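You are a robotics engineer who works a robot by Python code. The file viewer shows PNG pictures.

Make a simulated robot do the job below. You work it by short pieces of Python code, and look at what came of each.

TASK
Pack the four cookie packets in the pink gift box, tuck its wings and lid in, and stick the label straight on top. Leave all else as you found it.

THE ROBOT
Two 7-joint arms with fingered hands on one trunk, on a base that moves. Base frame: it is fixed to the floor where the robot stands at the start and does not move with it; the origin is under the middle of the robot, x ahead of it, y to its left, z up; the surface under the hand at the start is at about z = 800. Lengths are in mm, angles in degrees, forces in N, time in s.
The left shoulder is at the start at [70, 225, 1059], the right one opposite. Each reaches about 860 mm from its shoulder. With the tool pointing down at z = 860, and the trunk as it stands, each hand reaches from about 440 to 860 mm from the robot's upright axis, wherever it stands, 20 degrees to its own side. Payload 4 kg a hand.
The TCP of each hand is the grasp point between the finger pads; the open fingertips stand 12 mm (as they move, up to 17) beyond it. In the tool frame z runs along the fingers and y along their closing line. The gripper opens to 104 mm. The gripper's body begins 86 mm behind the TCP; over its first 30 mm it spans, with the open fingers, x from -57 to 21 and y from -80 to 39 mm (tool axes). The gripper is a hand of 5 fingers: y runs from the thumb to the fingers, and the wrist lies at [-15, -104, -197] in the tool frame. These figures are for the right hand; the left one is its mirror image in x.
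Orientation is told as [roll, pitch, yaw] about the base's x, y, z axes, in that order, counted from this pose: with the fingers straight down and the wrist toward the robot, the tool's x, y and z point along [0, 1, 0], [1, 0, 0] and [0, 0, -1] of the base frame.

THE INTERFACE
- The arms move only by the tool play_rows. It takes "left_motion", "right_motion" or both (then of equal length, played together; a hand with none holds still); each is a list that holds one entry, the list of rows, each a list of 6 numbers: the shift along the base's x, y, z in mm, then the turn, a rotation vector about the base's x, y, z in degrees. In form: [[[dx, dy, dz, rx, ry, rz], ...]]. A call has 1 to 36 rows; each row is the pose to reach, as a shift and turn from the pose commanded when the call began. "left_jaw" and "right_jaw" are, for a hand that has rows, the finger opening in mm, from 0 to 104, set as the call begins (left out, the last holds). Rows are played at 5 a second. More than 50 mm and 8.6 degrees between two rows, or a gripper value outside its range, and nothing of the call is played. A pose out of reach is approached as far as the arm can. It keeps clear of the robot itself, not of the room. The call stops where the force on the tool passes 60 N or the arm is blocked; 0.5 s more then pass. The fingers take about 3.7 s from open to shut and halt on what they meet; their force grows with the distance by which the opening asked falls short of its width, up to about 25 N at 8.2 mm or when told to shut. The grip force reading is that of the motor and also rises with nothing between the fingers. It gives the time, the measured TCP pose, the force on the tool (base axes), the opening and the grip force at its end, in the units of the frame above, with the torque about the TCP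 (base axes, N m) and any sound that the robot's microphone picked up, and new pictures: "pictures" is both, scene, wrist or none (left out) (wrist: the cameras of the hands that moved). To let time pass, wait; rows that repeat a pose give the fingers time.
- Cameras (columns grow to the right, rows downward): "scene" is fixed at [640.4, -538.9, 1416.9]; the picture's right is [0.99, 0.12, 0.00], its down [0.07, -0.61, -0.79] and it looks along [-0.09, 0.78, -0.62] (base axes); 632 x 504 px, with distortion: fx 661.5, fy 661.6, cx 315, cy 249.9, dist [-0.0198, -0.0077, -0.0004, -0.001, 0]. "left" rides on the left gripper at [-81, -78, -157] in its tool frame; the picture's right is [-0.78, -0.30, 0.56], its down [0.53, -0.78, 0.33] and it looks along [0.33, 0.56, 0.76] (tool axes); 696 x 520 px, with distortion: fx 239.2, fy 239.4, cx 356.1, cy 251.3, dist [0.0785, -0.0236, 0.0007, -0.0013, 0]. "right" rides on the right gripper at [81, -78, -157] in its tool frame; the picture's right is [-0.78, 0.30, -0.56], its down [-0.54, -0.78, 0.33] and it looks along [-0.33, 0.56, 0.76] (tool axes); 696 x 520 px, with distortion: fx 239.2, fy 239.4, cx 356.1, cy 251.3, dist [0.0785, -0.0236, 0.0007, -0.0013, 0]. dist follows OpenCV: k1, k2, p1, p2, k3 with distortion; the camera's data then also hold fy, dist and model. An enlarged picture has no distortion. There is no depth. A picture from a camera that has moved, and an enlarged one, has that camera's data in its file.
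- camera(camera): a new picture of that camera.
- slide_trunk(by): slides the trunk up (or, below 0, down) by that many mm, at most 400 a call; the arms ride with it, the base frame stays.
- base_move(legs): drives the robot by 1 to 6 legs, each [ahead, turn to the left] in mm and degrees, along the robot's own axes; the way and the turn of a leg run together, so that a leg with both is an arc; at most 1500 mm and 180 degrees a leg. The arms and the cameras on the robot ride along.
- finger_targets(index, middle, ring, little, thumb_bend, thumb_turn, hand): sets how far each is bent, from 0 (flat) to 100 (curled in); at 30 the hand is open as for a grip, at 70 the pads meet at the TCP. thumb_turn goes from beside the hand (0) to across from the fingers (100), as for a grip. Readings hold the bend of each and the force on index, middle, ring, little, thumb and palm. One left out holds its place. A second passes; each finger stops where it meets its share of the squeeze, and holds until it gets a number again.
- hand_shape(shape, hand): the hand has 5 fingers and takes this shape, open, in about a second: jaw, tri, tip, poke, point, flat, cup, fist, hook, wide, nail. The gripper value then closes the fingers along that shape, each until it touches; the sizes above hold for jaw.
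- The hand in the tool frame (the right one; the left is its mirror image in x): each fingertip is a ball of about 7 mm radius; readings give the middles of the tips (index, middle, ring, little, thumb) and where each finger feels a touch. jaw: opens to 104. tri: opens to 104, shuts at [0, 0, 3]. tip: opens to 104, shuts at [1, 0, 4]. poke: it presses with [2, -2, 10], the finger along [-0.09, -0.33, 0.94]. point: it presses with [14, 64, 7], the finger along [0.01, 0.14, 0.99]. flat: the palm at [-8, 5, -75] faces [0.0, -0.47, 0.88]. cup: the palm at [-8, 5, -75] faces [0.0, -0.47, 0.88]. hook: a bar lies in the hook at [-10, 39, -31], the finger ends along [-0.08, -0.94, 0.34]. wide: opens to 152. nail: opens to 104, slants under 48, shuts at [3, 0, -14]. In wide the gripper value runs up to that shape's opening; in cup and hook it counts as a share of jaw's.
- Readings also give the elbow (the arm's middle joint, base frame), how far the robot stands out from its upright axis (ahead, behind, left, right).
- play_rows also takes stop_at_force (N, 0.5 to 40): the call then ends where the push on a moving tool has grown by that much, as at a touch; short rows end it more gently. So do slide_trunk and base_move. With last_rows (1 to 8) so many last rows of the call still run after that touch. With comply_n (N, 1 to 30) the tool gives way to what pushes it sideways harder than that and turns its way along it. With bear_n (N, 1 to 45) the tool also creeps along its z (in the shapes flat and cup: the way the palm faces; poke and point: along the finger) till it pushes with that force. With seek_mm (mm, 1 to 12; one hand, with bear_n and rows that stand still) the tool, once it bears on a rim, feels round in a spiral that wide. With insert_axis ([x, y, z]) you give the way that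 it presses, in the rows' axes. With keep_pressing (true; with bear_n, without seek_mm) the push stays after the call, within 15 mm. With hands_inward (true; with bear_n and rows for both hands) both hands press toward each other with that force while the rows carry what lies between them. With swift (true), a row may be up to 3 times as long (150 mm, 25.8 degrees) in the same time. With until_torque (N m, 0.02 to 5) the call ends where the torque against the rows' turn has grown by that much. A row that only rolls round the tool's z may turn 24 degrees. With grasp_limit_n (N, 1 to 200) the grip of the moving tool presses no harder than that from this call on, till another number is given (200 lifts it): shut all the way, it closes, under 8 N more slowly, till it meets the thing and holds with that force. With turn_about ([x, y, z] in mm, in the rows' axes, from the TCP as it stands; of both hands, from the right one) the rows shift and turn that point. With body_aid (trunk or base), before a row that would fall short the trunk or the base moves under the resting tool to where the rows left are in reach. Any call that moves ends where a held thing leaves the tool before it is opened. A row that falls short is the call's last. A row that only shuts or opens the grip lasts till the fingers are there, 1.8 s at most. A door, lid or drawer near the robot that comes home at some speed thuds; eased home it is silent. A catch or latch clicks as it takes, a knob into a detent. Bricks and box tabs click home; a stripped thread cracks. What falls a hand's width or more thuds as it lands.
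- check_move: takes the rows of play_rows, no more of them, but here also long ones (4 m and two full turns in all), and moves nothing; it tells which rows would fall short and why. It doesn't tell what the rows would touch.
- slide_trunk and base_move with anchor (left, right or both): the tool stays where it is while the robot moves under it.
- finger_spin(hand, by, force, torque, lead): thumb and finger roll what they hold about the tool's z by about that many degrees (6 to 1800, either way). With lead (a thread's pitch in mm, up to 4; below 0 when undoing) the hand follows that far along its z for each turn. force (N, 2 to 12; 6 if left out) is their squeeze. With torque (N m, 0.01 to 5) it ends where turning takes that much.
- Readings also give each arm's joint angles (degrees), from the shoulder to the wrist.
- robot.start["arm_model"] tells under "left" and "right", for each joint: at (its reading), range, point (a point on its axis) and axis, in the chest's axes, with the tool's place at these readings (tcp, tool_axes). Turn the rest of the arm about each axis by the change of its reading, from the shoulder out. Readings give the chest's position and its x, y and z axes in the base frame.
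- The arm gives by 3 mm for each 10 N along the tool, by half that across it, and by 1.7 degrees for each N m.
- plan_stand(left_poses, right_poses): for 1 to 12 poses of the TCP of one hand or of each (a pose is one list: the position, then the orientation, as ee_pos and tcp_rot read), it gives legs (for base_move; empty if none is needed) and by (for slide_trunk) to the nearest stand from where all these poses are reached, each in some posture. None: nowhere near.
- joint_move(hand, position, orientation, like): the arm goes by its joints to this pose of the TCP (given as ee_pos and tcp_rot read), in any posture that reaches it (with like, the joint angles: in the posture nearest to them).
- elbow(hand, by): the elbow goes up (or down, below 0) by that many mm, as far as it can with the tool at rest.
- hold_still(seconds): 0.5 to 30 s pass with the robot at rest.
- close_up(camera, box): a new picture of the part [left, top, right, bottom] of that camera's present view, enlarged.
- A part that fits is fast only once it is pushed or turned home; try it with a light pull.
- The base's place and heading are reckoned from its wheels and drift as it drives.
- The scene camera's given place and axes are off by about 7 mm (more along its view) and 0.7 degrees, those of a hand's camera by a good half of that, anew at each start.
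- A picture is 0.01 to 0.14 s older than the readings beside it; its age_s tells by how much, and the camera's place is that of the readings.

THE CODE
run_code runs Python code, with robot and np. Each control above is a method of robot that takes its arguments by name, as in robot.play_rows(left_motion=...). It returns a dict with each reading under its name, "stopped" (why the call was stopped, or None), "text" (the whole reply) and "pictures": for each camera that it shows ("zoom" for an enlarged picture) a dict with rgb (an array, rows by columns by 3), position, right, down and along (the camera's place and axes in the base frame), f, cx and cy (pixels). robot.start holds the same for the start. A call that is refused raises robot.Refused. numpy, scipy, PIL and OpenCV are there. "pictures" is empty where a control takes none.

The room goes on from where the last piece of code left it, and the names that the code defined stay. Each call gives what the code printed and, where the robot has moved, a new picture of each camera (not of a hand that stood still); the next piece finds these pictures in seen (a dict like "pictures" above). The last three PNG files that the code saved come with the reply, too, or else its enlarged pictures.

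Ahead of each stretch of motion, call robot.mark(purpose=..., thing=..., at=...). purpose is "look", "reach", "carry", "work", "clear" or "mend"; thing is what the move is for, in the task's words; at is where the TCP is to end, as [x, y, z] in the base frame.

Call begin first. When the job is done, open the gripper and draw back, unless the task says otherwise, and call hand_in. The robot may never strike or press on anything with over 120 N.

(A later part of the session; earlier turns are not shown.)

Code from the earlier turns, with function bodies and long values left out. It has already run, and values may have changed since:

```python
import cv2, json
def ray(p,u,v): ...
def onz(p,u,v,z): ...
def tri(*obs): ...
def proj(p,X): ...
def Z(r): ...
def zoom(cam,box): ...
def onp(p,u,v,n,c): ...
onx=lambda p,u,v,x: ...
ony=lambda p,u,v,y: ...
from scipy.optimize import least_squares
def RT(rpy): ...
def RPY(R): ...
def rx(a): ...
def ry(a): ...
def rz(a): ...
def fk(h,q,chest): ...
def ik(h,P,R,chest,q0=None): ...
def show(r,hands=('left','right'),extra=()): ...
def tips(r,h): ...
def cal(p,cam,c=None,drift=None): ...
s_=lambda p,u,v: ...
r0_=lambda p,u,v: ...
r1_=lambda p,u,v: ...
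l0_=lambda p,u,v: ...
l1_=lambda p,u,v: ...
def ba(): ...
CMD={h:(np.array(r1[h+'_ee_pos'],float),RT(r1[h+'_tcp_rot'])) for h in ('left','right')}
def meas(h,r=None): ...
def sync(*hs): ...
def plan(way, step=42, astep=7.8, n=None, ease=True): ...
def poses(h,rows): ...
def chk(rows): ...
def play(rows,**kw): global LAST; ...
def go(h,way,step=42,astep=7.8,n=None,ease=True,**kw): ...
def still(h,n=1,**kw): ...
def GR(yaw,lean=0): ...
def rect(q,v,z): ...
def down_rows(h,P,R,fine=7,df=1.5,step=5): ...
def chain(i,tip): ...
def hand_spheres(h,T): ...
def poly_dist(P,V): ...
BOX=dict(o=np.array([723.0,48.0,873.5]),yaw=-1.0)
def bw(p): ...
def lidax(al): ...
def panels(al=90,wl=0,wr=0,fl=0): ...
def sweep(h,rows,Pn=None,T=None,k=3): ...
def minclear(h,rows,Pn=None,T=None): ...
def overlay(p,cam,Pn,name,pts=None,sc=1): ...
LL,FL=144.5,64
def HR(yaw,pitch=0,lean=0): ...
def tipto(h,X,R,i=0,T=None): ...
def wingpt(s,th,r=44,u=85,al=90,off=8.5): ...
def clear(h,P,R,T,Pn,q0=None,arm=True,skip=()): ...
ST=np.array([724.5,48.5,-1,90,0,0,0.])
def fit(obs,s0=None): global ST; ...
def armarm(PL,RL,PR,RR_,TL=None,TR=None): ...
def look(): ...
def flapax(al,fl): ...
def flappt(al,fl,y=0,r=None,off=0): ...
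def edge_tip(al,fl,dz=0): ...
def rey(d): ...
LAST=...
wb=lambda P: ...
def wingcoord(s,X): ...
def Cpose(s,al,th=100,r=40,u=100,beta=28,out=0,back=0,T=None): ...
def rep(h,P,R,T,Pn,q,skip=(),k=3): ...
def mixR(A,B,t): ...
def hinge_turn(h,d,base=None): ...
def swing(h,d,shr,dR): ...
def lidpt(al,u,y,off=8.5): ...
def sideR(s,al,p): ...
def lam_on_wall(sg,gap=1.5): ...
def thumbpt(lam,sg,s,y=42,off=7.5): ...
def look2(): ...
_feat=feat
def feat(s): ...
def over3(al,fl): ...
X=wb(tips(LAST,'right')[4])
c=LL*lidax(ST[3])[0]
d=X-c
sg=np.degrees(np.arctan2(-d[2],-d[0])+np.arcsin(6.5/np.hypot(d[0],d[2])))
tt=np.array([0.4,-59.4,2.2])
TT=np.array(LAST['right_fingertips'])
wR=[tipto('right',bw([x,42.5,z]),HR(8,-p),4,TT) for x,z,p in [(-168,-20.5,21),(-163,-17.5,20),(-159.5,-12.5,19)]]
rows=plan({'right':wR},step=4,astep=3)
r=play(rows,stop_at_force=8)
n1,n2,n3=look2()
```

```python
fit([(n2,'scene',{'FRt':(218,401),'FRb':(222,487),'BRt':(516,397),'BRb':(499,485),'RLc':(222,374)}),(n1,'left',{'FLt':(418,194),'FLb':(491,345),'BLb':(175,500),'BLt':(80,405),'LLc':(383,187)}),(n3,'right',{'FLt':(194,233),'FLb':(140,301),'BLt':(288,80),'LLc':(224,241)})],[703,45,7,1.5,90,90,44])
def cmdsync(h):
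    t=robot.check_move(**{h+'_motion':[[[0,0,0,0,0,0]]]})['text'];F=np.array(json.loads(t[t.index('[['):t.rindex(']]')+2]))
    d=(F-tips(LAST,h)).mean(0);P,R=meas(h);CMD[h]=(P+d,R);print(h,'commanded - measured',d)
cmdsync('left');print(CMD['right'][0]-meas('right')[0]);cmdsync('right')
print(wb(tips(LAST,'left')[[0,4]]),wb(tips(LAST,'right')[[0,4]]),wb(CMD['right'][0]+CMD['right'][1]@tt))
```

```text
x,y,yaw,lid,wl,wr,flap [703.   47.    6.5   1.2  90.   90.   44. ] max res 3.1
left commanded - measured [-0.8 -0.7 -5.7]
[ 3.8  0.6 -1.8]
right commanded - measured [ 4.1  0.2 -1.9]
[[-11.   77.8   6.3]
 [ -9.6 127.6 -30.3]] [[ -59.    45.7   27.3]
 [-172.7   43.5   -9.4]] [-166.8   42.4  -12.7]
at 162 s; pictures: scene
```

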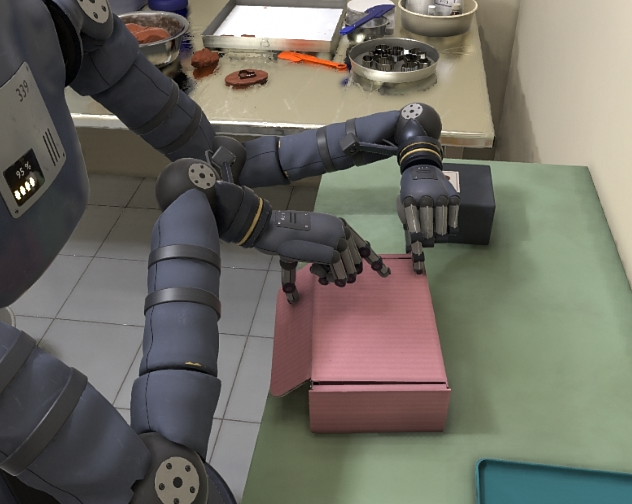

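```python
by=BOX['yaw'];RLb=rz(by)@HR(-93,-34)
wL=[tipto('left',bw([-11.5,77.5,5]),CMD['left'][1]),tipto('left',bw([-4,75,16]),RLb),tipto('left',bw([15,68,13]),RLb),tipto('left',bw([13.5,62,-9]),RLb)]
wR=[tipto('right',bw([x,44,z]),HR(8,-p),4,TT) for x,z,p in [(-176,-9.5,17),(-186,-7,15),(-200,-4,13.5),(-217,-2,13.5)]]
rows=plan({'left':wL,'right':wR},step=9,astep=4);chk(rows)
minclear('left',{'left':rows['left'][4:]},panels(9,90,90,22));print(min(armarm(*a_,*b) for a_,b in zip(poses('left',rows),poses('right',rows))))
robot.mark(purpose='mend',thing='front flap of the lid',at=wR[-1][0].round().tolist())
r=play(rows);show(r);print(wb(tips(r,'left')[[0,4]]),wb(tips(r,'right')[[0,4]]))
n1,n2,n3=look2()
```

```text
9 rows: every row is in reach
left fingertips at the last pose, as now bent (base frame): [[709.0, 110.0, 863.0], [715.0, 167.0, 887.0], [731.0, 176.0, 893.0], [742.0, 181.0, 897.0], [706.0, 162.0, 831.0]]
right fingertips at the last pose, as now bent (base frame): [[597.0, 81.0, 899.0], [525.0, 63.0, 932.0], [523.0, 46.0, 938.0], [522.0, 34.0, 945.0], [482.0, 66.0, 872.0]]
[('back', (3.5, 'indexD', [708.0, 137.0, 850.0])), ('lid', (3.5, 'indexD', [708.0, 137.0, 850.0])), ('Lo', (7.4, 'thumbD', [708.0, 137.0, 850.0])), ('Li', (8.5, 'thumbD', [708.0, 137.0, 850.0]))]
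(42.6, 'indexM', 'indexD')
t 167.0 stopped None
  left ee_pos [707.7, 138.2, 850.8]
  left tcp_rot [-0.4, -33.2, -86.5]
  left wrist_force [0.8, 0.4, -0.2]
  left gripper_width 46.2
  left finger forces [0.1, 0.1, 0.0, 0.0, 0.0, 0.0]
  left bend [52.0, 93.0, 95.0, 96.0, 53.0, 100.0]
  left fingertips [[-0.3, 30.4, 3.8], [9.4, -4.9, -46.6], [24.7, -6.4, -56.2], [37.2, -9.2, -61.8], [0.0, -31.4, 3.5]]
  left joint angles [31.6, 18.6, -5.9, 73.5, 89.5, -91.6, -75.3]
  left elbow [407.6, 327.7, 902.6]
  right ee_pos [539.5, 74.6, 887.0]
  right tcp_rot [-0.1, -13.8, 7.7]
  right wrist_force [-0.5, -0.4, -0.1]
  right gripper_width 94.9
  right finger forces [0.1, 0.0, 0.0, 0.0, 0.1, 0.0]
  right bend [30.0, 93.0, 95.0, 96.0, 18.0, 97.0]
  right fingertips [[-0.2, 58.8, 2.7], [-9.2, -4.0, -47.6], [-25.2, -7.2, -54.9], [-36.7, -8.6, -62.1], [-0.2, -60.2, 1.0]]
  right joint angles [42.6, 4.9, -79.1, 125.3, -6.3, -113.1, 71.0]
  right elbow [451.5, -231.9, 915.9]
  | left joints allow a turn about the tool's z of: [110.0, -150.0]
  | right joints allow a turn about the tool's z of: [0.0, -280.0]
  | robot x, y, heading: [156.3, -0.7, -0.4]
  | chest position: [156.0, 0.3, 1157.9]
[[ 13.3  62.6  -8.7]
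 [ 16.4 114.4 -42.3]] [[-101.5   47.    25.4]
 [-217.5   44.6   -1.3]]
at 170 s; pictures: scene, right, left, 225_zoom.png, 226_zoom.png, 227_zoom.png
```

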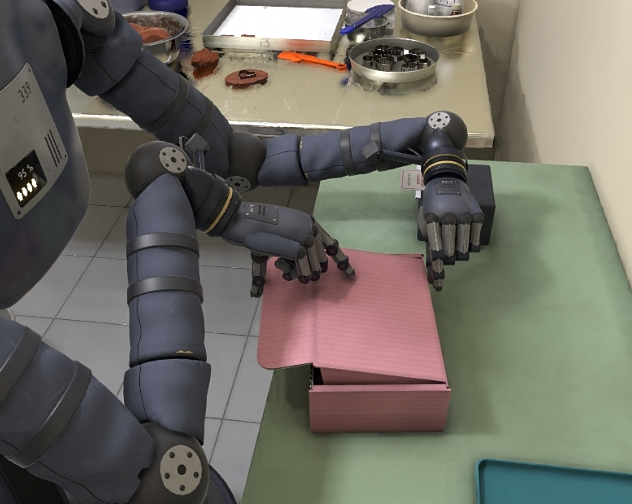

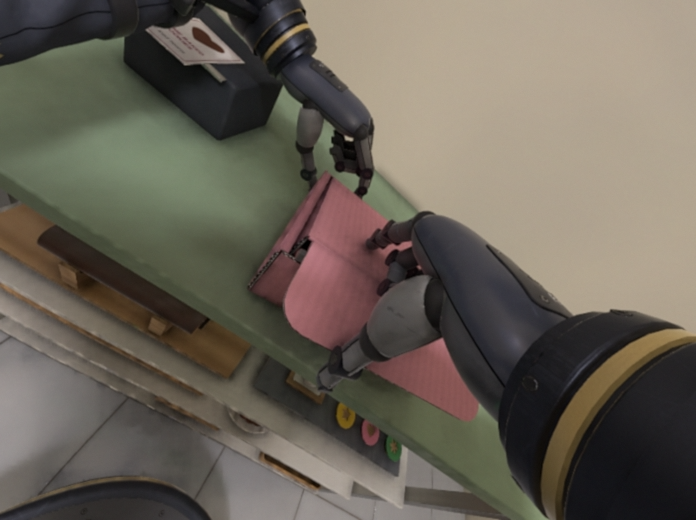

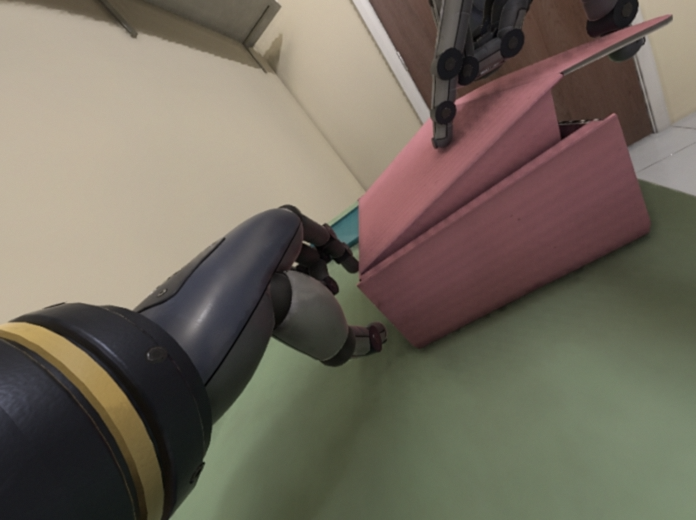

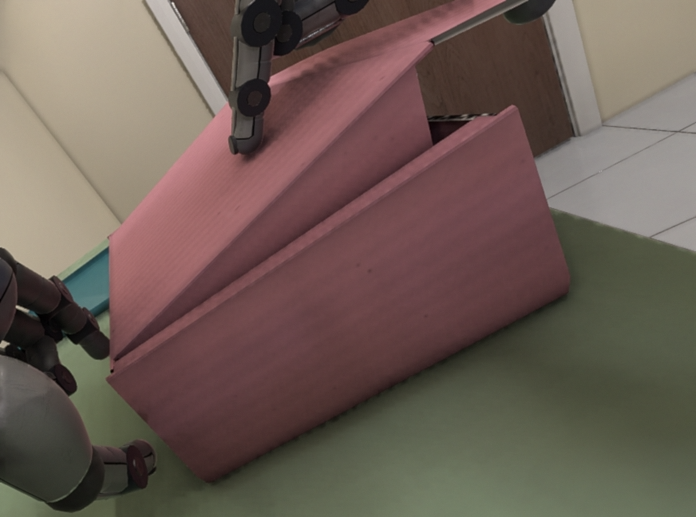

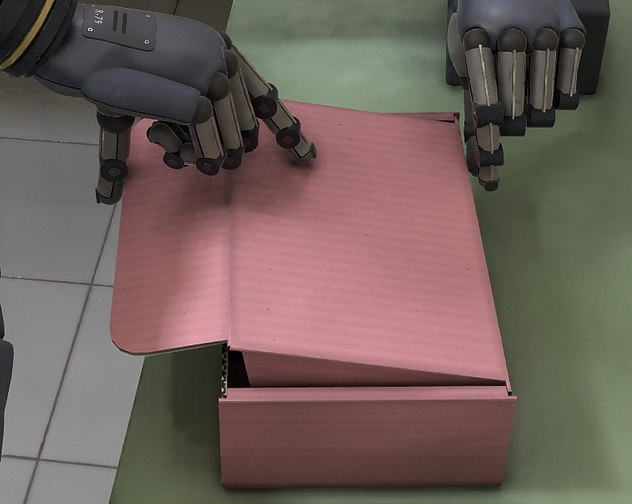

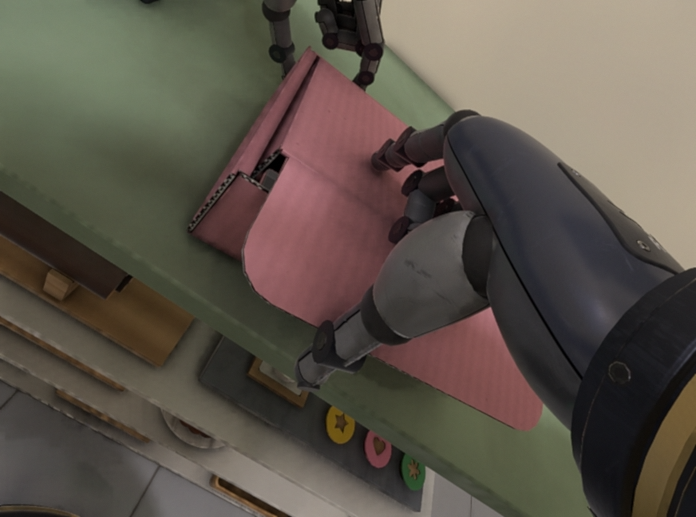

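```python
fit([(n2,'scene',{'FRt':(218,401),'FRb':(222,487),'BRt':(516,397),'BRb':(499,485),'RLc':(228,346)}),(n1,'left',{'FLt':(516,106),'FLb':(570,292),'BLb':(210,482),'BLt':(106,378),'LLc':(432,44)}),(n3,'right',{'FLt':(234,172),'FLb':(186,229),'BLt':(307,45),'LLc':(278,148)})],[703,47,6.5,9,90,90,18])
def edge_fit(L):
    def f(x):
        return [ (lambda o,d:(bw([x[0],0,x[1]])-o)@(lambda n:n/np.linalg.norm(n))(np.cross(d,rz(BOX['yaw'])[:,1])))(*ray(cal(p,c),*uv)) for p,c,uv in L]
    s=least_squares(f,[-200,10.]);c=LL*lidax(ST[3])[0];d=s.x-c[[0,2]];sg=np.degrees(np.arctan2(-d[1],-d[0]))
    print('edge x,z',s.x,'res',s.fun,'len',np.hypot(*d).round(1),'slope',sg.round(1),'fold',(sg+ST[3]).round(1));return s.x
edge_fit([(n2,'scene',(117,240)),(n2,'scene',(111,320)),(n3,'right',(275,306)),(n3,'right',(450,401))])
print(wb(tips(LAST,'right')[[0,4]]))
n4=zoom('left',[520,0,696,130]);n5=zoom('scene',[235,240,305,310]);n6=zoom('right',[290,315,390,405])
```

```text
x,y,yaw,lid,wl,wr,flap [703.2  47.    6.6  10.2  90.   90.   18. ] max res 2.9
edge x,z [-207.6    9.6] res [ 0.6 -0.6 -0.9  0.9] len 67.3 slope 13.7 fold 24.0
[[-101.7   47.1   25.4]
 [-217.6   44.8   -1.3]]
at 173 s; pictures: 229_zoom.png, 230_zoom.png, 231_zoom.png
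```

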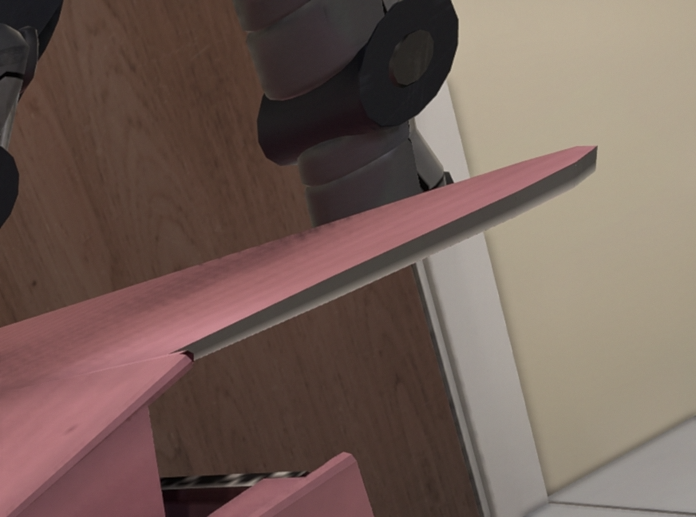

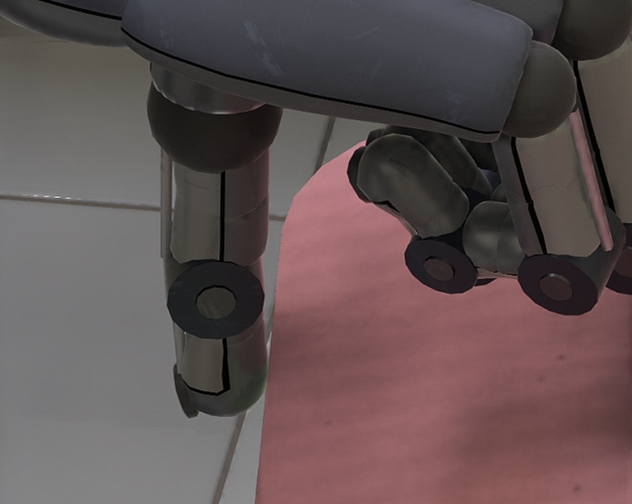

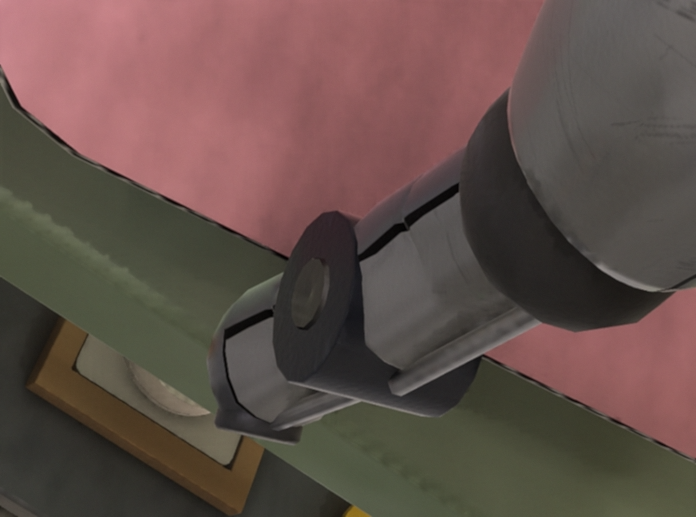

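```python
sync();X4=tips(LAST,'right')[4]
w=[tipto('right',X4+[0,0,1],HR(8,-22),4)]
robot.mark(purpose='reach',thing='free edge of the front flap',at=w[0][0].round().tolist())
r=go('right',w,step=10,astep=4)
r=robot.hand_shape(shape='jaw',hand='right');LAST=r;show(r,['right']);print(wb(tips(r,'right')))
n1,n2,n3=look2()
```

```text
t 176.3 stopped None
  right ee_pos [536.3, 73.8, 895.8]
  right tcp_rot [-0.4, -21.8, 8.1]
  right wrist_force [-0.1, 0.0, 0.2]
  right gripper_width 96.7
  right finger forces [0.0, 0.1, 0.0, 0.1, 0.0, 0.0]
  right bend [30.0, 32.0, 35.0, 42.0, 34.0, 98.0]
  right fingertips [[6.1, 58.6, 2.8], [-10.9, 56.2, 4.3], [-30.6, 51.6, 2.3], [-43.0, 46.9, -13.9], [-0.2, -60.2, 1.0]]
  right joint angles [43.4, 5.8, -85.1, 127.4, -15.1, -112.7, 72.9]
  right elbow [452.7, -238.8, 921.7]
  | robot x, y, heading: [156.3, -0.7, -0.4]
  | chest position: [156.1, 0.3, 1157.9]
[[-107.4   53.3   41.9]
 [-108.7   36.2   39.7]
 [-113.2   16.4   40. ]
 [-123.3    3.8   53.4]
 [-218.2   44.    -0.5]]
at 176 s; pictures: scene, right, 234_zoom.png, 235_zoom.png, 236_zoom.png
```

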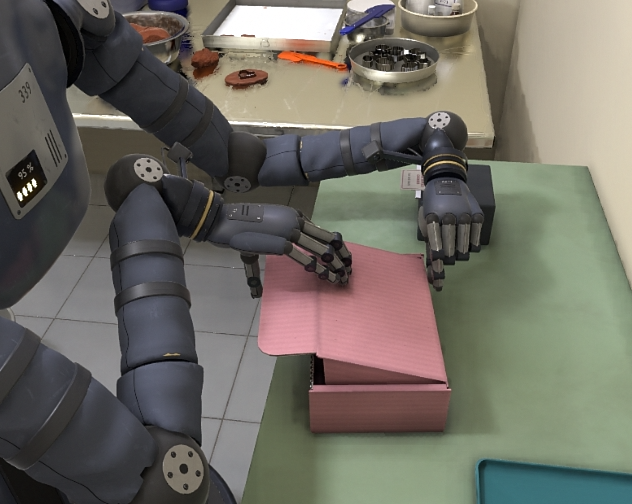

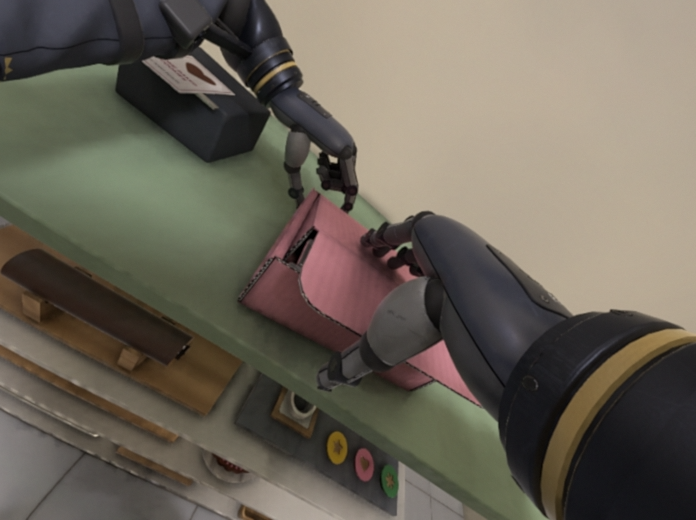

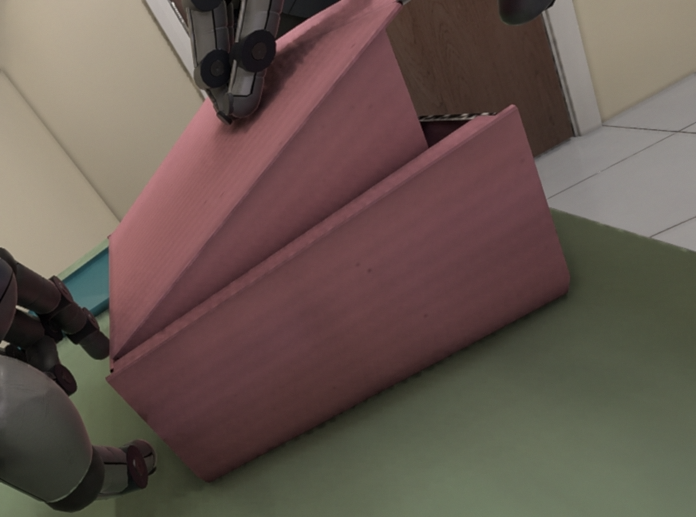

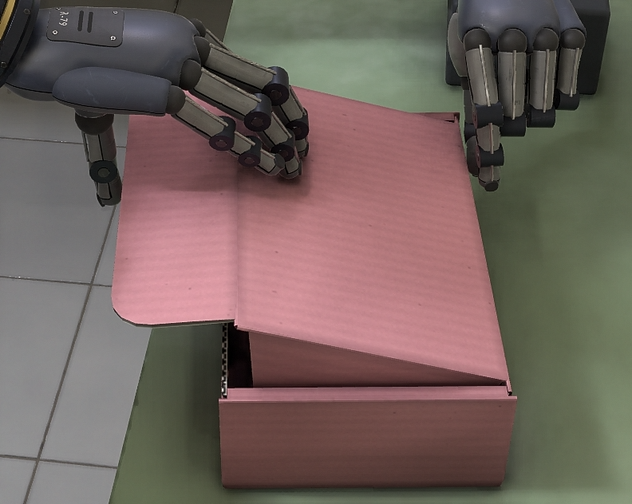

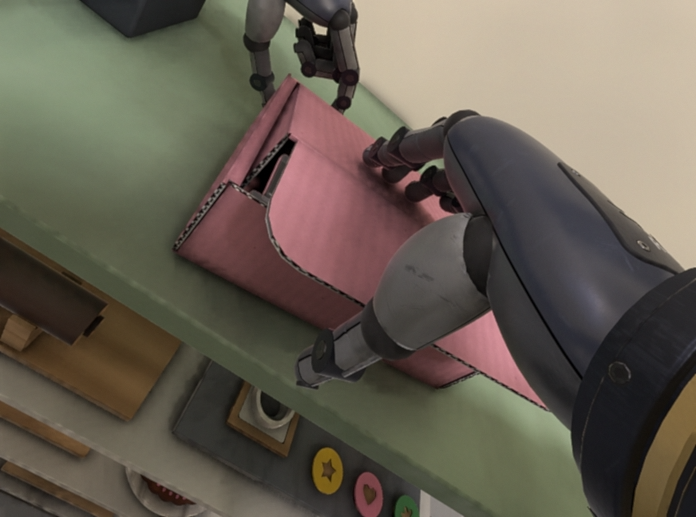

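```python
sync();TT=np.array(LAST['right_fingertips'])
wR=[tipto('right',bw([x,46,z]),HR(8,-p),4,TT) for x,z,p in [(-219,-1.5,16),(-218,-1.5,13),(-211,-1.5,13.5),(-199,1,17.5),(-182,4.5,20),(-165,8,20)]]
rows=plan({'right':wR},step=7,astep=3.5);chk(rows);print(min(armarm(*meas('left'),*b) for b in poses('right',rows)))
robot.mark(purpose='work',thing='front flap of the lid',at=wR[-1][0].round().tolist())
r=play(rows,stop_at_force=14);show(r);print(wb(tips(r,'left')[[0,4]]),wb(tips(r,'right')))
n1,n2,n3=look2()
```

```text
11 rows: every row is in reach
right fingertips at the last pose, as now bent (base frame): [[644.0, 95.0, 920.0], [648.0, 78.0, 919.0], [646.0, 60.0, 919.0], [637.0, 45.0, 934.0], [534.0, 74.0, 881.0]]
(49.9, 'indexP', 'indexD')
t 179.7 stopped None
  left ee_pos [709.3, 138.9, 851.8]
  left tcp_rot [-0.6, -33.2, -86.1]
  left wrist_force [4.8, 1.8, 0.4]
  left gripper_width 45.6
  left finger forces [4.4, 0.0, 0.0, 0.0, 0.5, 0.0]
  left bend [52.0, 93.0, 95.0, 96.0, 52.0, 100.0]
  left fingertips [[-0.3, 30.4, 3.8], [9.2, -4.7, -48.2], [24.7, -6.4, -56.2], [37.2, -9.2, -61.8], [0.0, -31.4, 3.5]]
  left joint angles [31.6, 18.6, -5.8, 73.4, 89.4, -91.4, -75.2]
  left elbow [406.8, 326.9, 904.2]
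  right ee_pos [587.9, 81.3, 902.3]
  right tcp_rot [0.5, -19.8, 8.0]
  right wrist_force [-5.3, -1.9, 0.8]
  right gripper_width 95.3
  right finger forces [0.0, 0.1, 0.0, 0.1, 4.1, 0.0]
  right bend [30.0, 30.0, 30.0, 31.0, 38.0, 97.0]
  right fingertips [[5.9, 59.2, 3.1], [-10.4, 59.2, 3.9], [-27.3, 60.0, 0.1], [-42.8, 55.7, -19.1], [-0.2, -60.2, 1.0]]
  right joint angles [45.8, 6.3, -77.5, 120.7, -7.7, -105.2, 70.1]
  right elbow [463.7, -241.5, 933.5]
  | left_touch: [[-5.7, 32.2, -1.0], -, -, -, [-7.4, -31.3, 1.8]]
  | right_touch: [-, -, -, -, [-0.1, -51.3, -15.4]]
  | right joints allow a turn about the tool's z of: [20.0, -270.0]
  | robot x, y, heading: [156.4, -0.7, -0.4]
  | chest position: [156.0, 0.8, 1159.9]
[[ 15.   63.1  -7.7]
 [ 17.7 114.9 -41.3]] [[ -54.    54.6   46.5]
 [ -53.3   38.3   45.6]
 [ -53.4   21.4   49.3]
 [ -63.5    5.4   65.8]
 [-166.9   45.7    8. ]]
at 182 s; pictures: scene, right, 240_zoom.png, 241_zoom.png, 242_zoom.png
```

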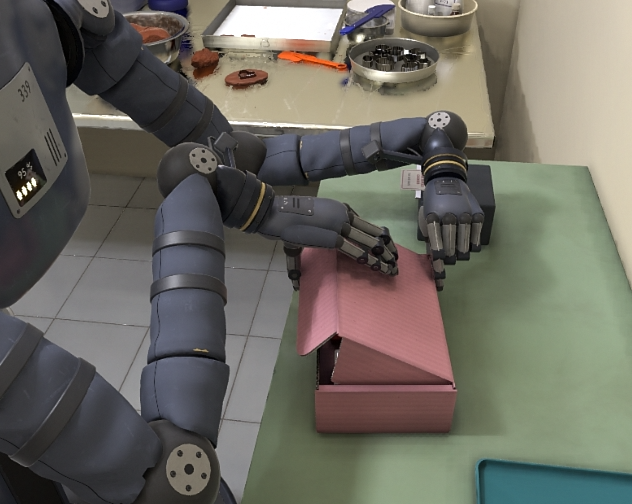

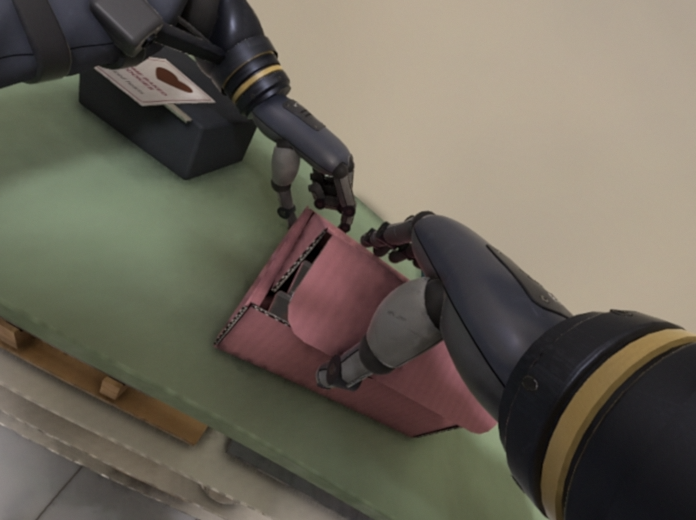

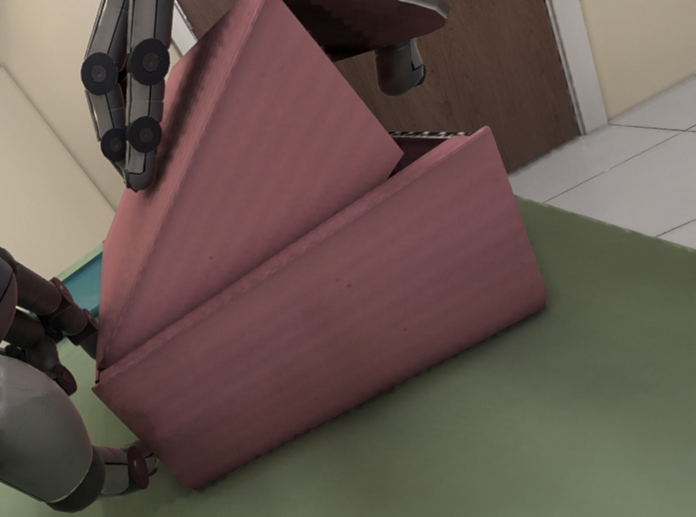

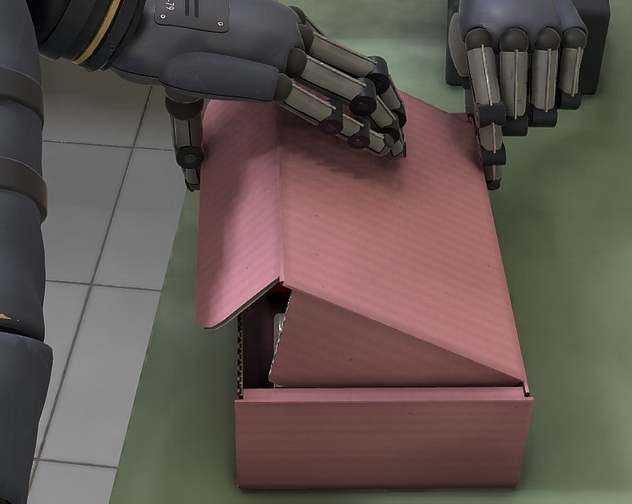

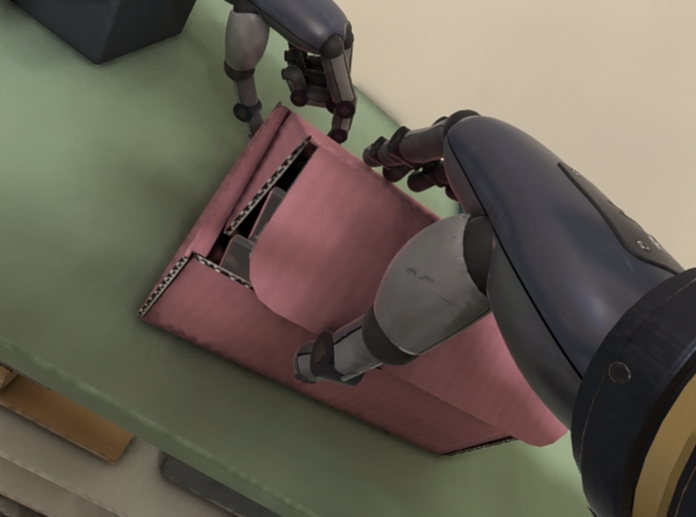

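```python
fit([(n2,'scene',{'FRt':(235,402),'FRb':(238,488),'BRt':(533,398),'BRb':(516,486),'RLc':(281,279),'RWt':(273,381)}),(n1,'left',{'FLt':(489,126),'FLb':(547,309),'BLb':(194,492),'BLt':(93,389),'LWt':(403,152)}),(n3,'right',{'FLt':(184,255),'FLb':(138,315),'BLt':(280,101),'LWc':(305,137)})],[711,47,6.5,29,90,90,80])
E=edge_fit([(n2,'scene',(198,240)),(n2,'scene',(196,300)),(n3,'right',(285,319)),(n3,'right',(450,409))])
P,R=meas('right');print('touch',wb(P+R@np.array([-0.1,-51.3,-15.4])),'tips',wb(tips(LAST,'right')),'cmd',wb(CMD['right'][0]+CMD['right'][1]@TT[4]),'left',wb(tips(LAST,'left')[0]))
def two_link(x,z,L=145,F=66):
    D=np.hypot(x,z);ph=np.arccos((D*D-L*L-F*F)/(2*L*F));lam=np.arctan2(z,-x)+np.arcsin(F*np.sin(ph)/D);return np.degrees([lam,ph,ph-lam])
for e in [E,(-141,28),(-140,20),(-140,10),(-141,0),(-144.5,-10),(-144.5,-30),(-144.5,-60)]: print(e,two_link(*e))
```

```text
x,y,yaw,lid,wl,wr,flap [711.8  47.    6.6  29.7  86.4  87.2  80. ] max res 3.1
edge x,z [-170.3   22.2] res [ 0.  -0.1 -1.1  1.1] len 66.8 slope 47.9 fold 77.6
touch [-172.6   46.7   26.4] tips [[ -62.6   55.6   46.5]
 [ -61.9   39.3   45.6]
 [ -62.    22.4   49.3]
 [ -72.1    6.4   65.8]
 [-175.5   46.6    8. ]] cmd [-173.6   47.     8. ] left [ 6.4 64.1 -7.7]
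[-170.3   22.2] [29.5 77.6 48.2]
(-141, 28) [ 37.7 104.3  66.6]
(-140, 20) [ 34.7 106.3  71.6]
(-140, 10) [ 30.8 107.3  76.5]
(-141, 0) [ 26.6 106.7  80.1]
(-144.5, -10) [ 22.4 103.3  80.9]
(-144.5, -30) [ 14.3 100.8  86.5]
(-144.5, -60) [ 2.4 92.7 90.3]
at 182 s; pictures: none, as the robot has not moved
```

```python
LL,FL=145,66
wR=[tipto('right',bw([x,47,z]),HR(8,-p),4,TT) for x,z,p in [(-160,10.5,22),(-143.5,11,23.5)]]
rows=plan({'right':wR},step=7,astep=3.5);print(min(armarm(*meas('left'),*b) for b in poses('right',rows)))
minclear('right',{'right':rows['right'][-1:]},panels(36,90,90,105));print(clear('left',*meas('left'),LAST['left_fingertips'],panels(37,90,90,105),arm=False)[0]['lid'])
r=play(rows,stop_at_force=8);show(r);print(wb(tips(r,'left')[[0,4]]),wb(tips(r,'right')))
def look2(): return zoom('left',[320,0,696,370]),zoom('scene',[250,200,500,440]),zoom('right',[170,140,530,480])
n1,n2,n3=look2()
```

```text
(30.5, 'indexP', 'indexD')
[('flap', (-4.0, 'thumbD', [618.0, 85.0, 909.0])), ('front', (2.5, 'thumbD', [618.0, 85.0, 909.0])), ('lid', (17.8, 'middleD', [618.0, 85.0, 909.0])), ('wingL', (47.0, 'indexD', [618.0, 85.0, 909.0]))]
(np.float64(-2.6), 'indexD')
t 186.2 stopped None
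  left ee_pos [707.6, 137.9, 851.9]
  left tcp_rot [-0.5, -33.2, -86.3]
  left wrist_force [3.2, 0.8, 0.3]
  left gripper_width 45.4
  left finger forces [3.1, 0.0, 0.1, 0.0, 0.2, 0.1]
  left bend [52.0, 93.0, 95.0, 96.0, 52.0, 100.0]
  left fingertips [[-0.3, 30.4, 3.8], [9.2, -4.7, -48.2], [24.7, -6.4, -56.2], [37.2, -9.2, -61.8], [0.0, -31.4, 3.5]]
  left joint angles [31.6, 18.6, -5.9, 73.5, 89.4, -91.4, -75.1]
  left elbow [404.2, 326.2, 899.8]
  right ee_pos [618.4, 84.6, 908.6]
  right tcp_rot [0.3, -23.4, 7.8]
  right wrist_force [-2.6, -0.6, 0.5]
  right gripper_width 95.8
  right finger forces [0.0, 0.0, 0.0, 0.0, 3.0, 0.1]
  right bend [30.0, 30.0, 30.0, 31.0, 37.0, 97.0]
  right fingertips [[5.9, 59.2, 3.1], [-10.4, 59.2, 3.9], [-27.3, 60.0, 0.1], [-42.8, 55.7, -19.1], [-0.1, -58.3, 1.4]]
  right joint angles [48.0, 6.8, -77.3, 117.3, -8.9, -101.0, 70.6]
  right elbow [474.6, -243.6, 940.3]
  | left_touch: [[-5.8, 33.0, -1.1], -, -, -, -]
  | right_touch: [-, -, -, -, [0.3, -49.5, -15.7]]
  | right joints allow a turn about the tool's z of: [30.0, -270.0]
  | robot x, y, heading: [156.4, -0.7, -0.4]
  | chest position: [155.8, 1.4, 1157.9]
[[  4.5  63.3  -7.6]
 [  7.4 115.1 -41.2]] [[ -33.1   55.1   56.3]
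 [ -32.4   38.8   55.5]
 [ -32.8   21.9   59.2]
 [ -44.     6.1   75. ]
 [-141.4   46.8   11.2]]
at 189 s; pictures: scene, right, 245_zoom.png, 246_zoom.png, 247_zoom.png
```

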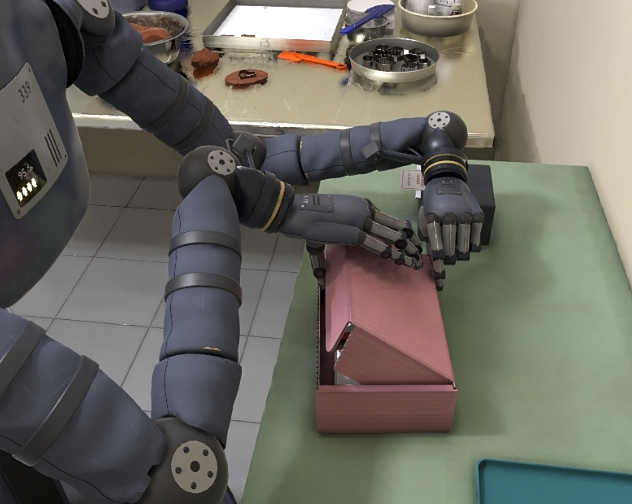

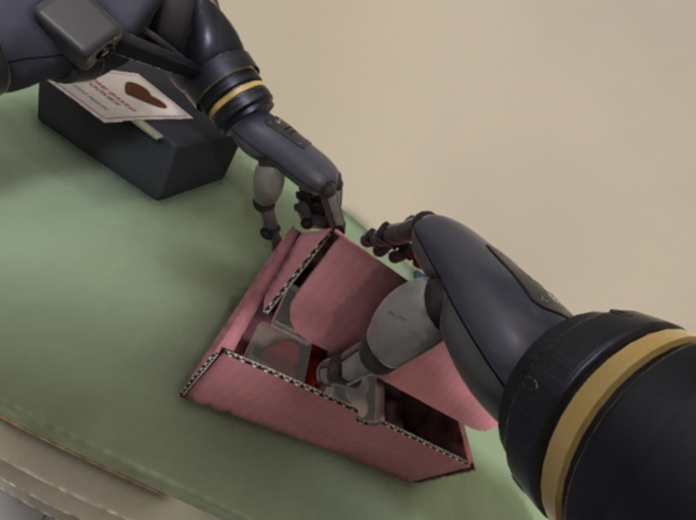

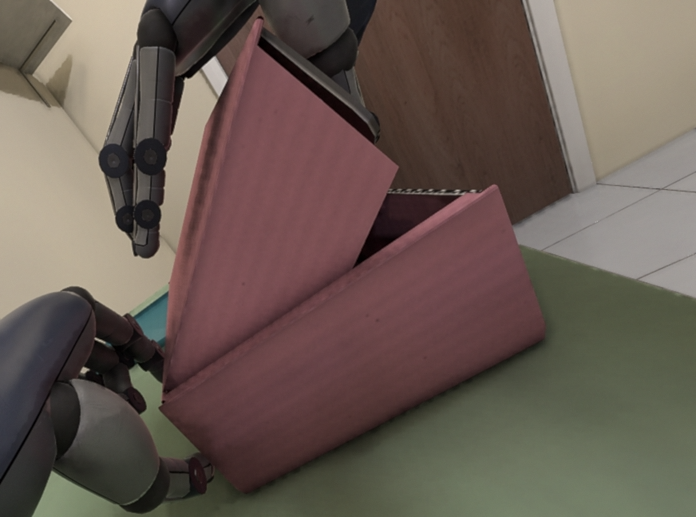

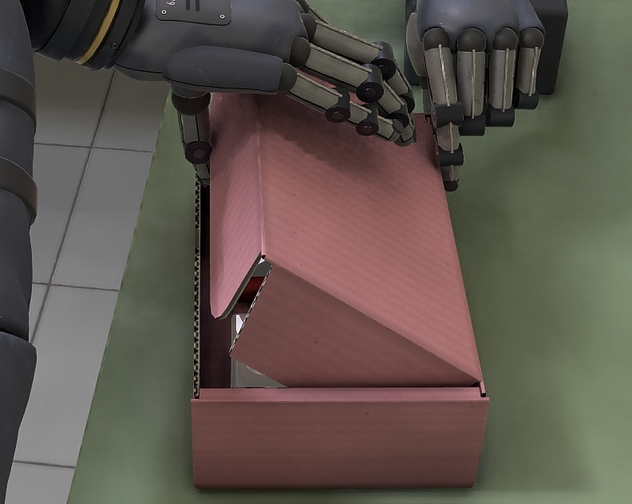

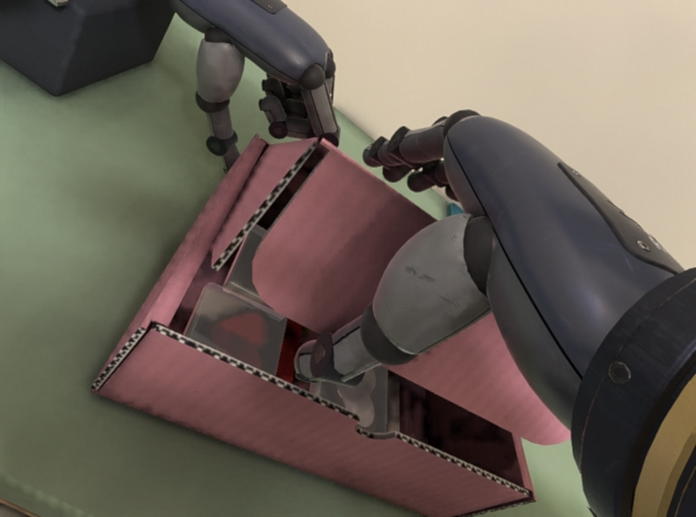

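```python
fit([(n2,'scene',{'FRt':(191,402),'FRb':(194,488),'BRt':(489,398),'BRb':(473,486),'RLc':(264,256),'RWt':(230,355)}),(n1,'left',{'FLt':(498,184),'FLb':(546,339),'BLb':(244,495),'BLt':(159,406),'LWt':(399,167)}),(n3,'right',{'FLt':(139,326),'FLb':(90,389),'BLt':(256,134),'LWc':(315,145)})],[711,47,6.5,39,90,90,108])
E=edge_fit([(n2,'scene',(209,230)),(n2,'scene',(209,290)),(n3,'right',(300,326)),(n3,'right',(450,402))])
robot.mark(purpose='work',thing='lid of the gift box (tuck it in)',at=[617,84,897])
r=robot.finger_targets(hand='right',index=46,middle=46,ring=47);LAST=r;show(r,['right']);print(wb(tips(r,'right')))
```

```text
x,y,yaw,lid,wl,wr,flap [710.9  47.3   6.6  37.9  86.6  87.9 108. ] max res 3.0
edge x,z [-140.2   29.4] res [-0.1  0.1  0.  -0. ] len 64.9 slope 66.6 fold 104.5
t 191.5 stopped None
  right ee_pos [618.3, 84.6, 908.7]
  right tcp_rot [0.3, -23.4, 7.8]
  right wrist_force [-1.9, -0.6, 0.3]
  right gripper_width 97.3
  right finger forces [0.0, 0.0, 0.0, 0.0, 2.6, 0.0]
  right bend [33.0, 40.0, 39.0, 31.0, 38.0, 98.0]
  right fingertips [[6.5, 56.0, 2.6], [-10.7, 44.9, 4.6], [-28.3, 47.6, 1.3], [-42.8, 55.7, -19.1], [0.5, -55.1, 0.9]]
  right joint angles [48.0, 6.8, -77.3, 117.3, -8.9, -101.0, 70.6]
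  right elbow [474.6, -243.6, 940.3]
  | left_touch: [[-5.8, 33.4, -1.3], -, -, -, -]
  | right_touch: [-, -, -, -, [0.7, -49.5, -16.8]]
  | robot x, y, heading: [156.4, -0.7, -0.4]
  | chest position: [155.8, 1.4, 1157.9]
[[ -35.4   55.3   55.6]
 [ -44.4   37.9   49.3]
 [ -42.9   20.3   53.3]
 [ -43.2    5.7   75.1]
 [-137.9   47.1   13. ]]
at 192 s; pictures: scene, right
```

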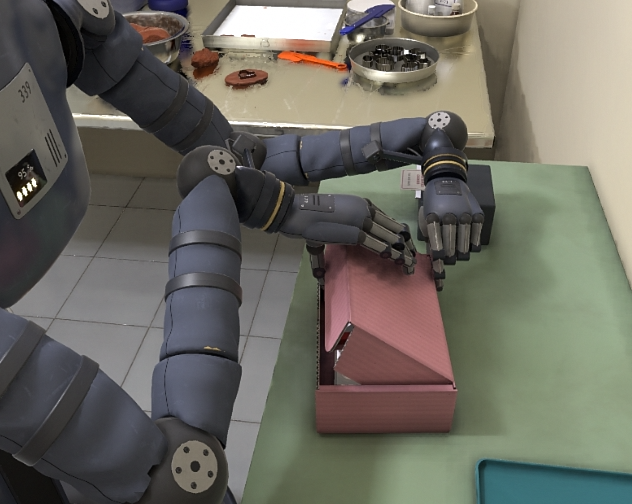

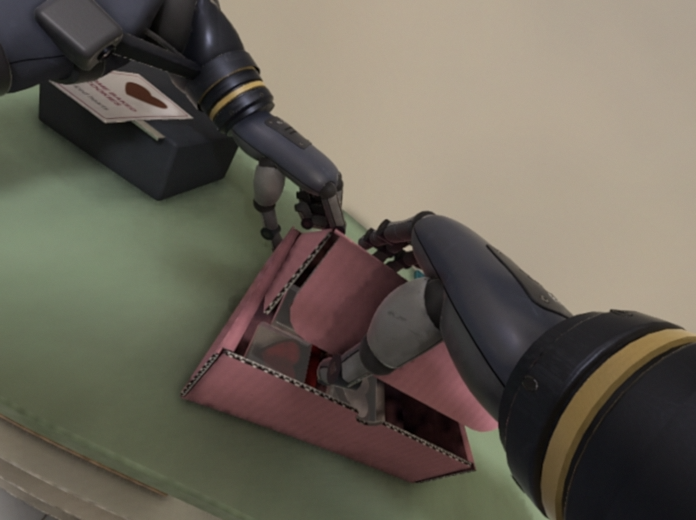

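```python
r=robot.hold_still(seconds=0.5);LAST=r;show(r);print(wb(tips(r,'right')))
```

```text
t 192.0 stopped None
  left ee_pos [707.5, 138.4, 850.1]
  left tcp_rot [-0.5, -33.2, -86.4]
  left wrist_force [2.3, 0.9, 0.2]
  left gripper_width 46.5
  left finger forces [2.5, 0.1, 0.0, 0.0, 0.0, 0.0]
  left bend [52.0, 93.0, 95.0, 96.0, 52.0, 100.0]
  left fingertips [[-0.3, 30.4, 3.8], [9.2, -4.7, -48.2], [24.7, -6.4, -56.2], [37.2, -9.2, -61.8], [0.0, -31.4, 3.5]]
  left joint angles [31.5, 18.6, -5.9, 73.6, 89.4, -91.5, -75.1]
  left elbow [406.0, 326.4, 902.3]
  right ee_pos [618.3, 84.7, 908.8]
  right tcp_rot [0.3, -23.4, 7.8]
  right wrist_force [-1.7, -0.8, 0.3]
  right gripper_width 94.7
  right finger forces [0.0, 0.5, 0.1, 0.0, 2.9, 0.1]
  right bend [34.0, 43.0, 40.0, 31.0, 38.0, 98.0]
  right fingertips [[6.0, 52.9, 3.9], [-10.9, 41.0, 4.7], [-28.0, 44.7, 2.1], [-42.8, 55.7, -19.1], [1.2, -55.1, 1.5]]
  right joint angles [48.0, 6.8, -77.3, 117.3, -8.9, -101.0, 70.6]
  right elbow [474.6, -243.6, 940.3]
  | left_touch: [[-6.4, 33.3, -1.3], -, -, -, -]
  | right_touch: [-, [-11.1, 35.5, 8.3], -, -, [1.0, -50.0, -16.1]]
  | robot x, y, heading: [156.3, -0.7, -0.4]
  | chest position: [155.9, 1.4, 1157.9]
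[[ -37.7   54.9   53.3]
 [ -48.    37.8   47.7]
 [ -45.2   20.7   51.5]
 [ -43.2    5.8   75.2]
 [-137.7   47.9   12.5]]
at 192 s; pictures: scene
```

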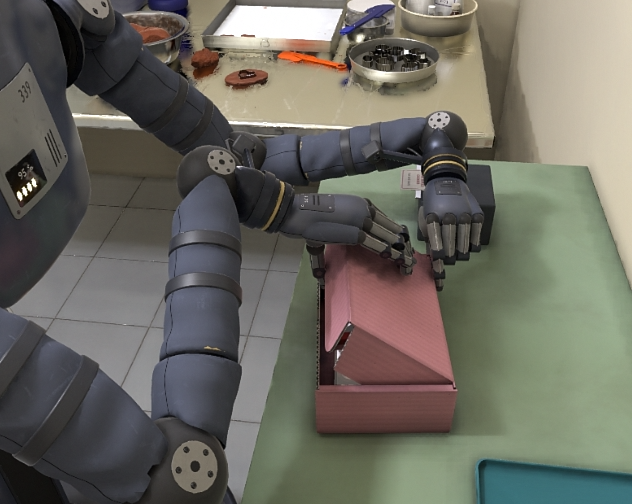

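```python
cmdsync('right');TT=np.array(LAST['right_fingertips']);print(wb(CMD['right'][0]+CMD['right'][1]@TT[4]))
wR=[tipto('right',bw([x,47.5,z]),HR(8,-p),4,TT) for x,z,p in [(-139.5,11.2,18),(-141,10.5,12)]]
rows=plan({'right':wR},step=3,astep=1.8)
r=play(rows,stop_at_force=16);show(r);print(wb(tips(r,'right')))
n1,n2,n3=look2()
```

```text
right commanded - measured [0.1 0.1 0.5]
[-137.6   48.    13.1]
t 194.1 stopped None
  left ee_pos [707.2, 138.1, 850.3]
  left tcp_rot [-0.4, -33.2, -86.4]
  left wrist_force [3.6, 1.3, 0.4]
  left gripper_width 46.5
  left finger forces [3.5, 0.0, 0.1, 0.0, 0.1, 0.0]
  left bend [52.0, 93.0, 95.0, 96.0, 52.0, 100.0]
  left fingertips [[-0.3, 30.4, 3.8], [9.2, -4.7, -48.2], [24.7, -6.4, -56.2], [37.2, -9.2, -61.8], [0.0, -31.4, 3.5]]
  left joint angles [31.5, 18.6, -5.9, 73.5, 89.4, -91.4, -75.1]
  left elbow [405.6, 326.7, 902.1]
  right ee_pos [618.8, 85.0, 905.1]
  right tcp_rot [0.0, -14.3, 8.1]
  right wrist_force [-1.3, -0.8, 10.5]
  right gripper_width 90.9
  right finger forces [2.1, 8.0, 3.2, 0.1, 5.0, 0.1]
  right bend [38.0, 40.0, 40.0, 31.0, 38.0, 98.0]
  right fingertips [[6.0, 47.6, 3.9], [-9.9, 47.1, 4.2], [-27.4, 45.8, 2.0], [-42.8, 55.7, -19.1], [-0.1, -57.3, 0.9]]
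  right joint angles [48.8, 5.3, -72.1, 114.5, 1.5, -102.7, 67.4]
  right elbow [478.9, -236.2, 944.7]
  | left_touch: [[-5.3, 32.9, -0.7], -, -, -, -]
  | right_touch: [[6.8, 44.3, 6.5], [-10.5, 43.5, 6.0], [-27.6, 42.6, 5.0], -, [1.1, -50.1, -13.2]]
  | right joints allow a turn about the tool's z of: [20.0, -250.0]
  | robot x, y, heading: [156.4, -0.7, -0.4]
  | chest position: [155.2, -0.7, 1158.8]
[[ -40.3   55.3   40.1]
 [ -40.2   39.4   39.7]
 [ -41.6   21.8   41.5]
 [ -36.8    6.5   64.4]
 [-142.4   46.5   17.1]]
at 194 s; pictures: scene, right, 255_zoom.png, 256_zoom.png, 257_zoom.png
```

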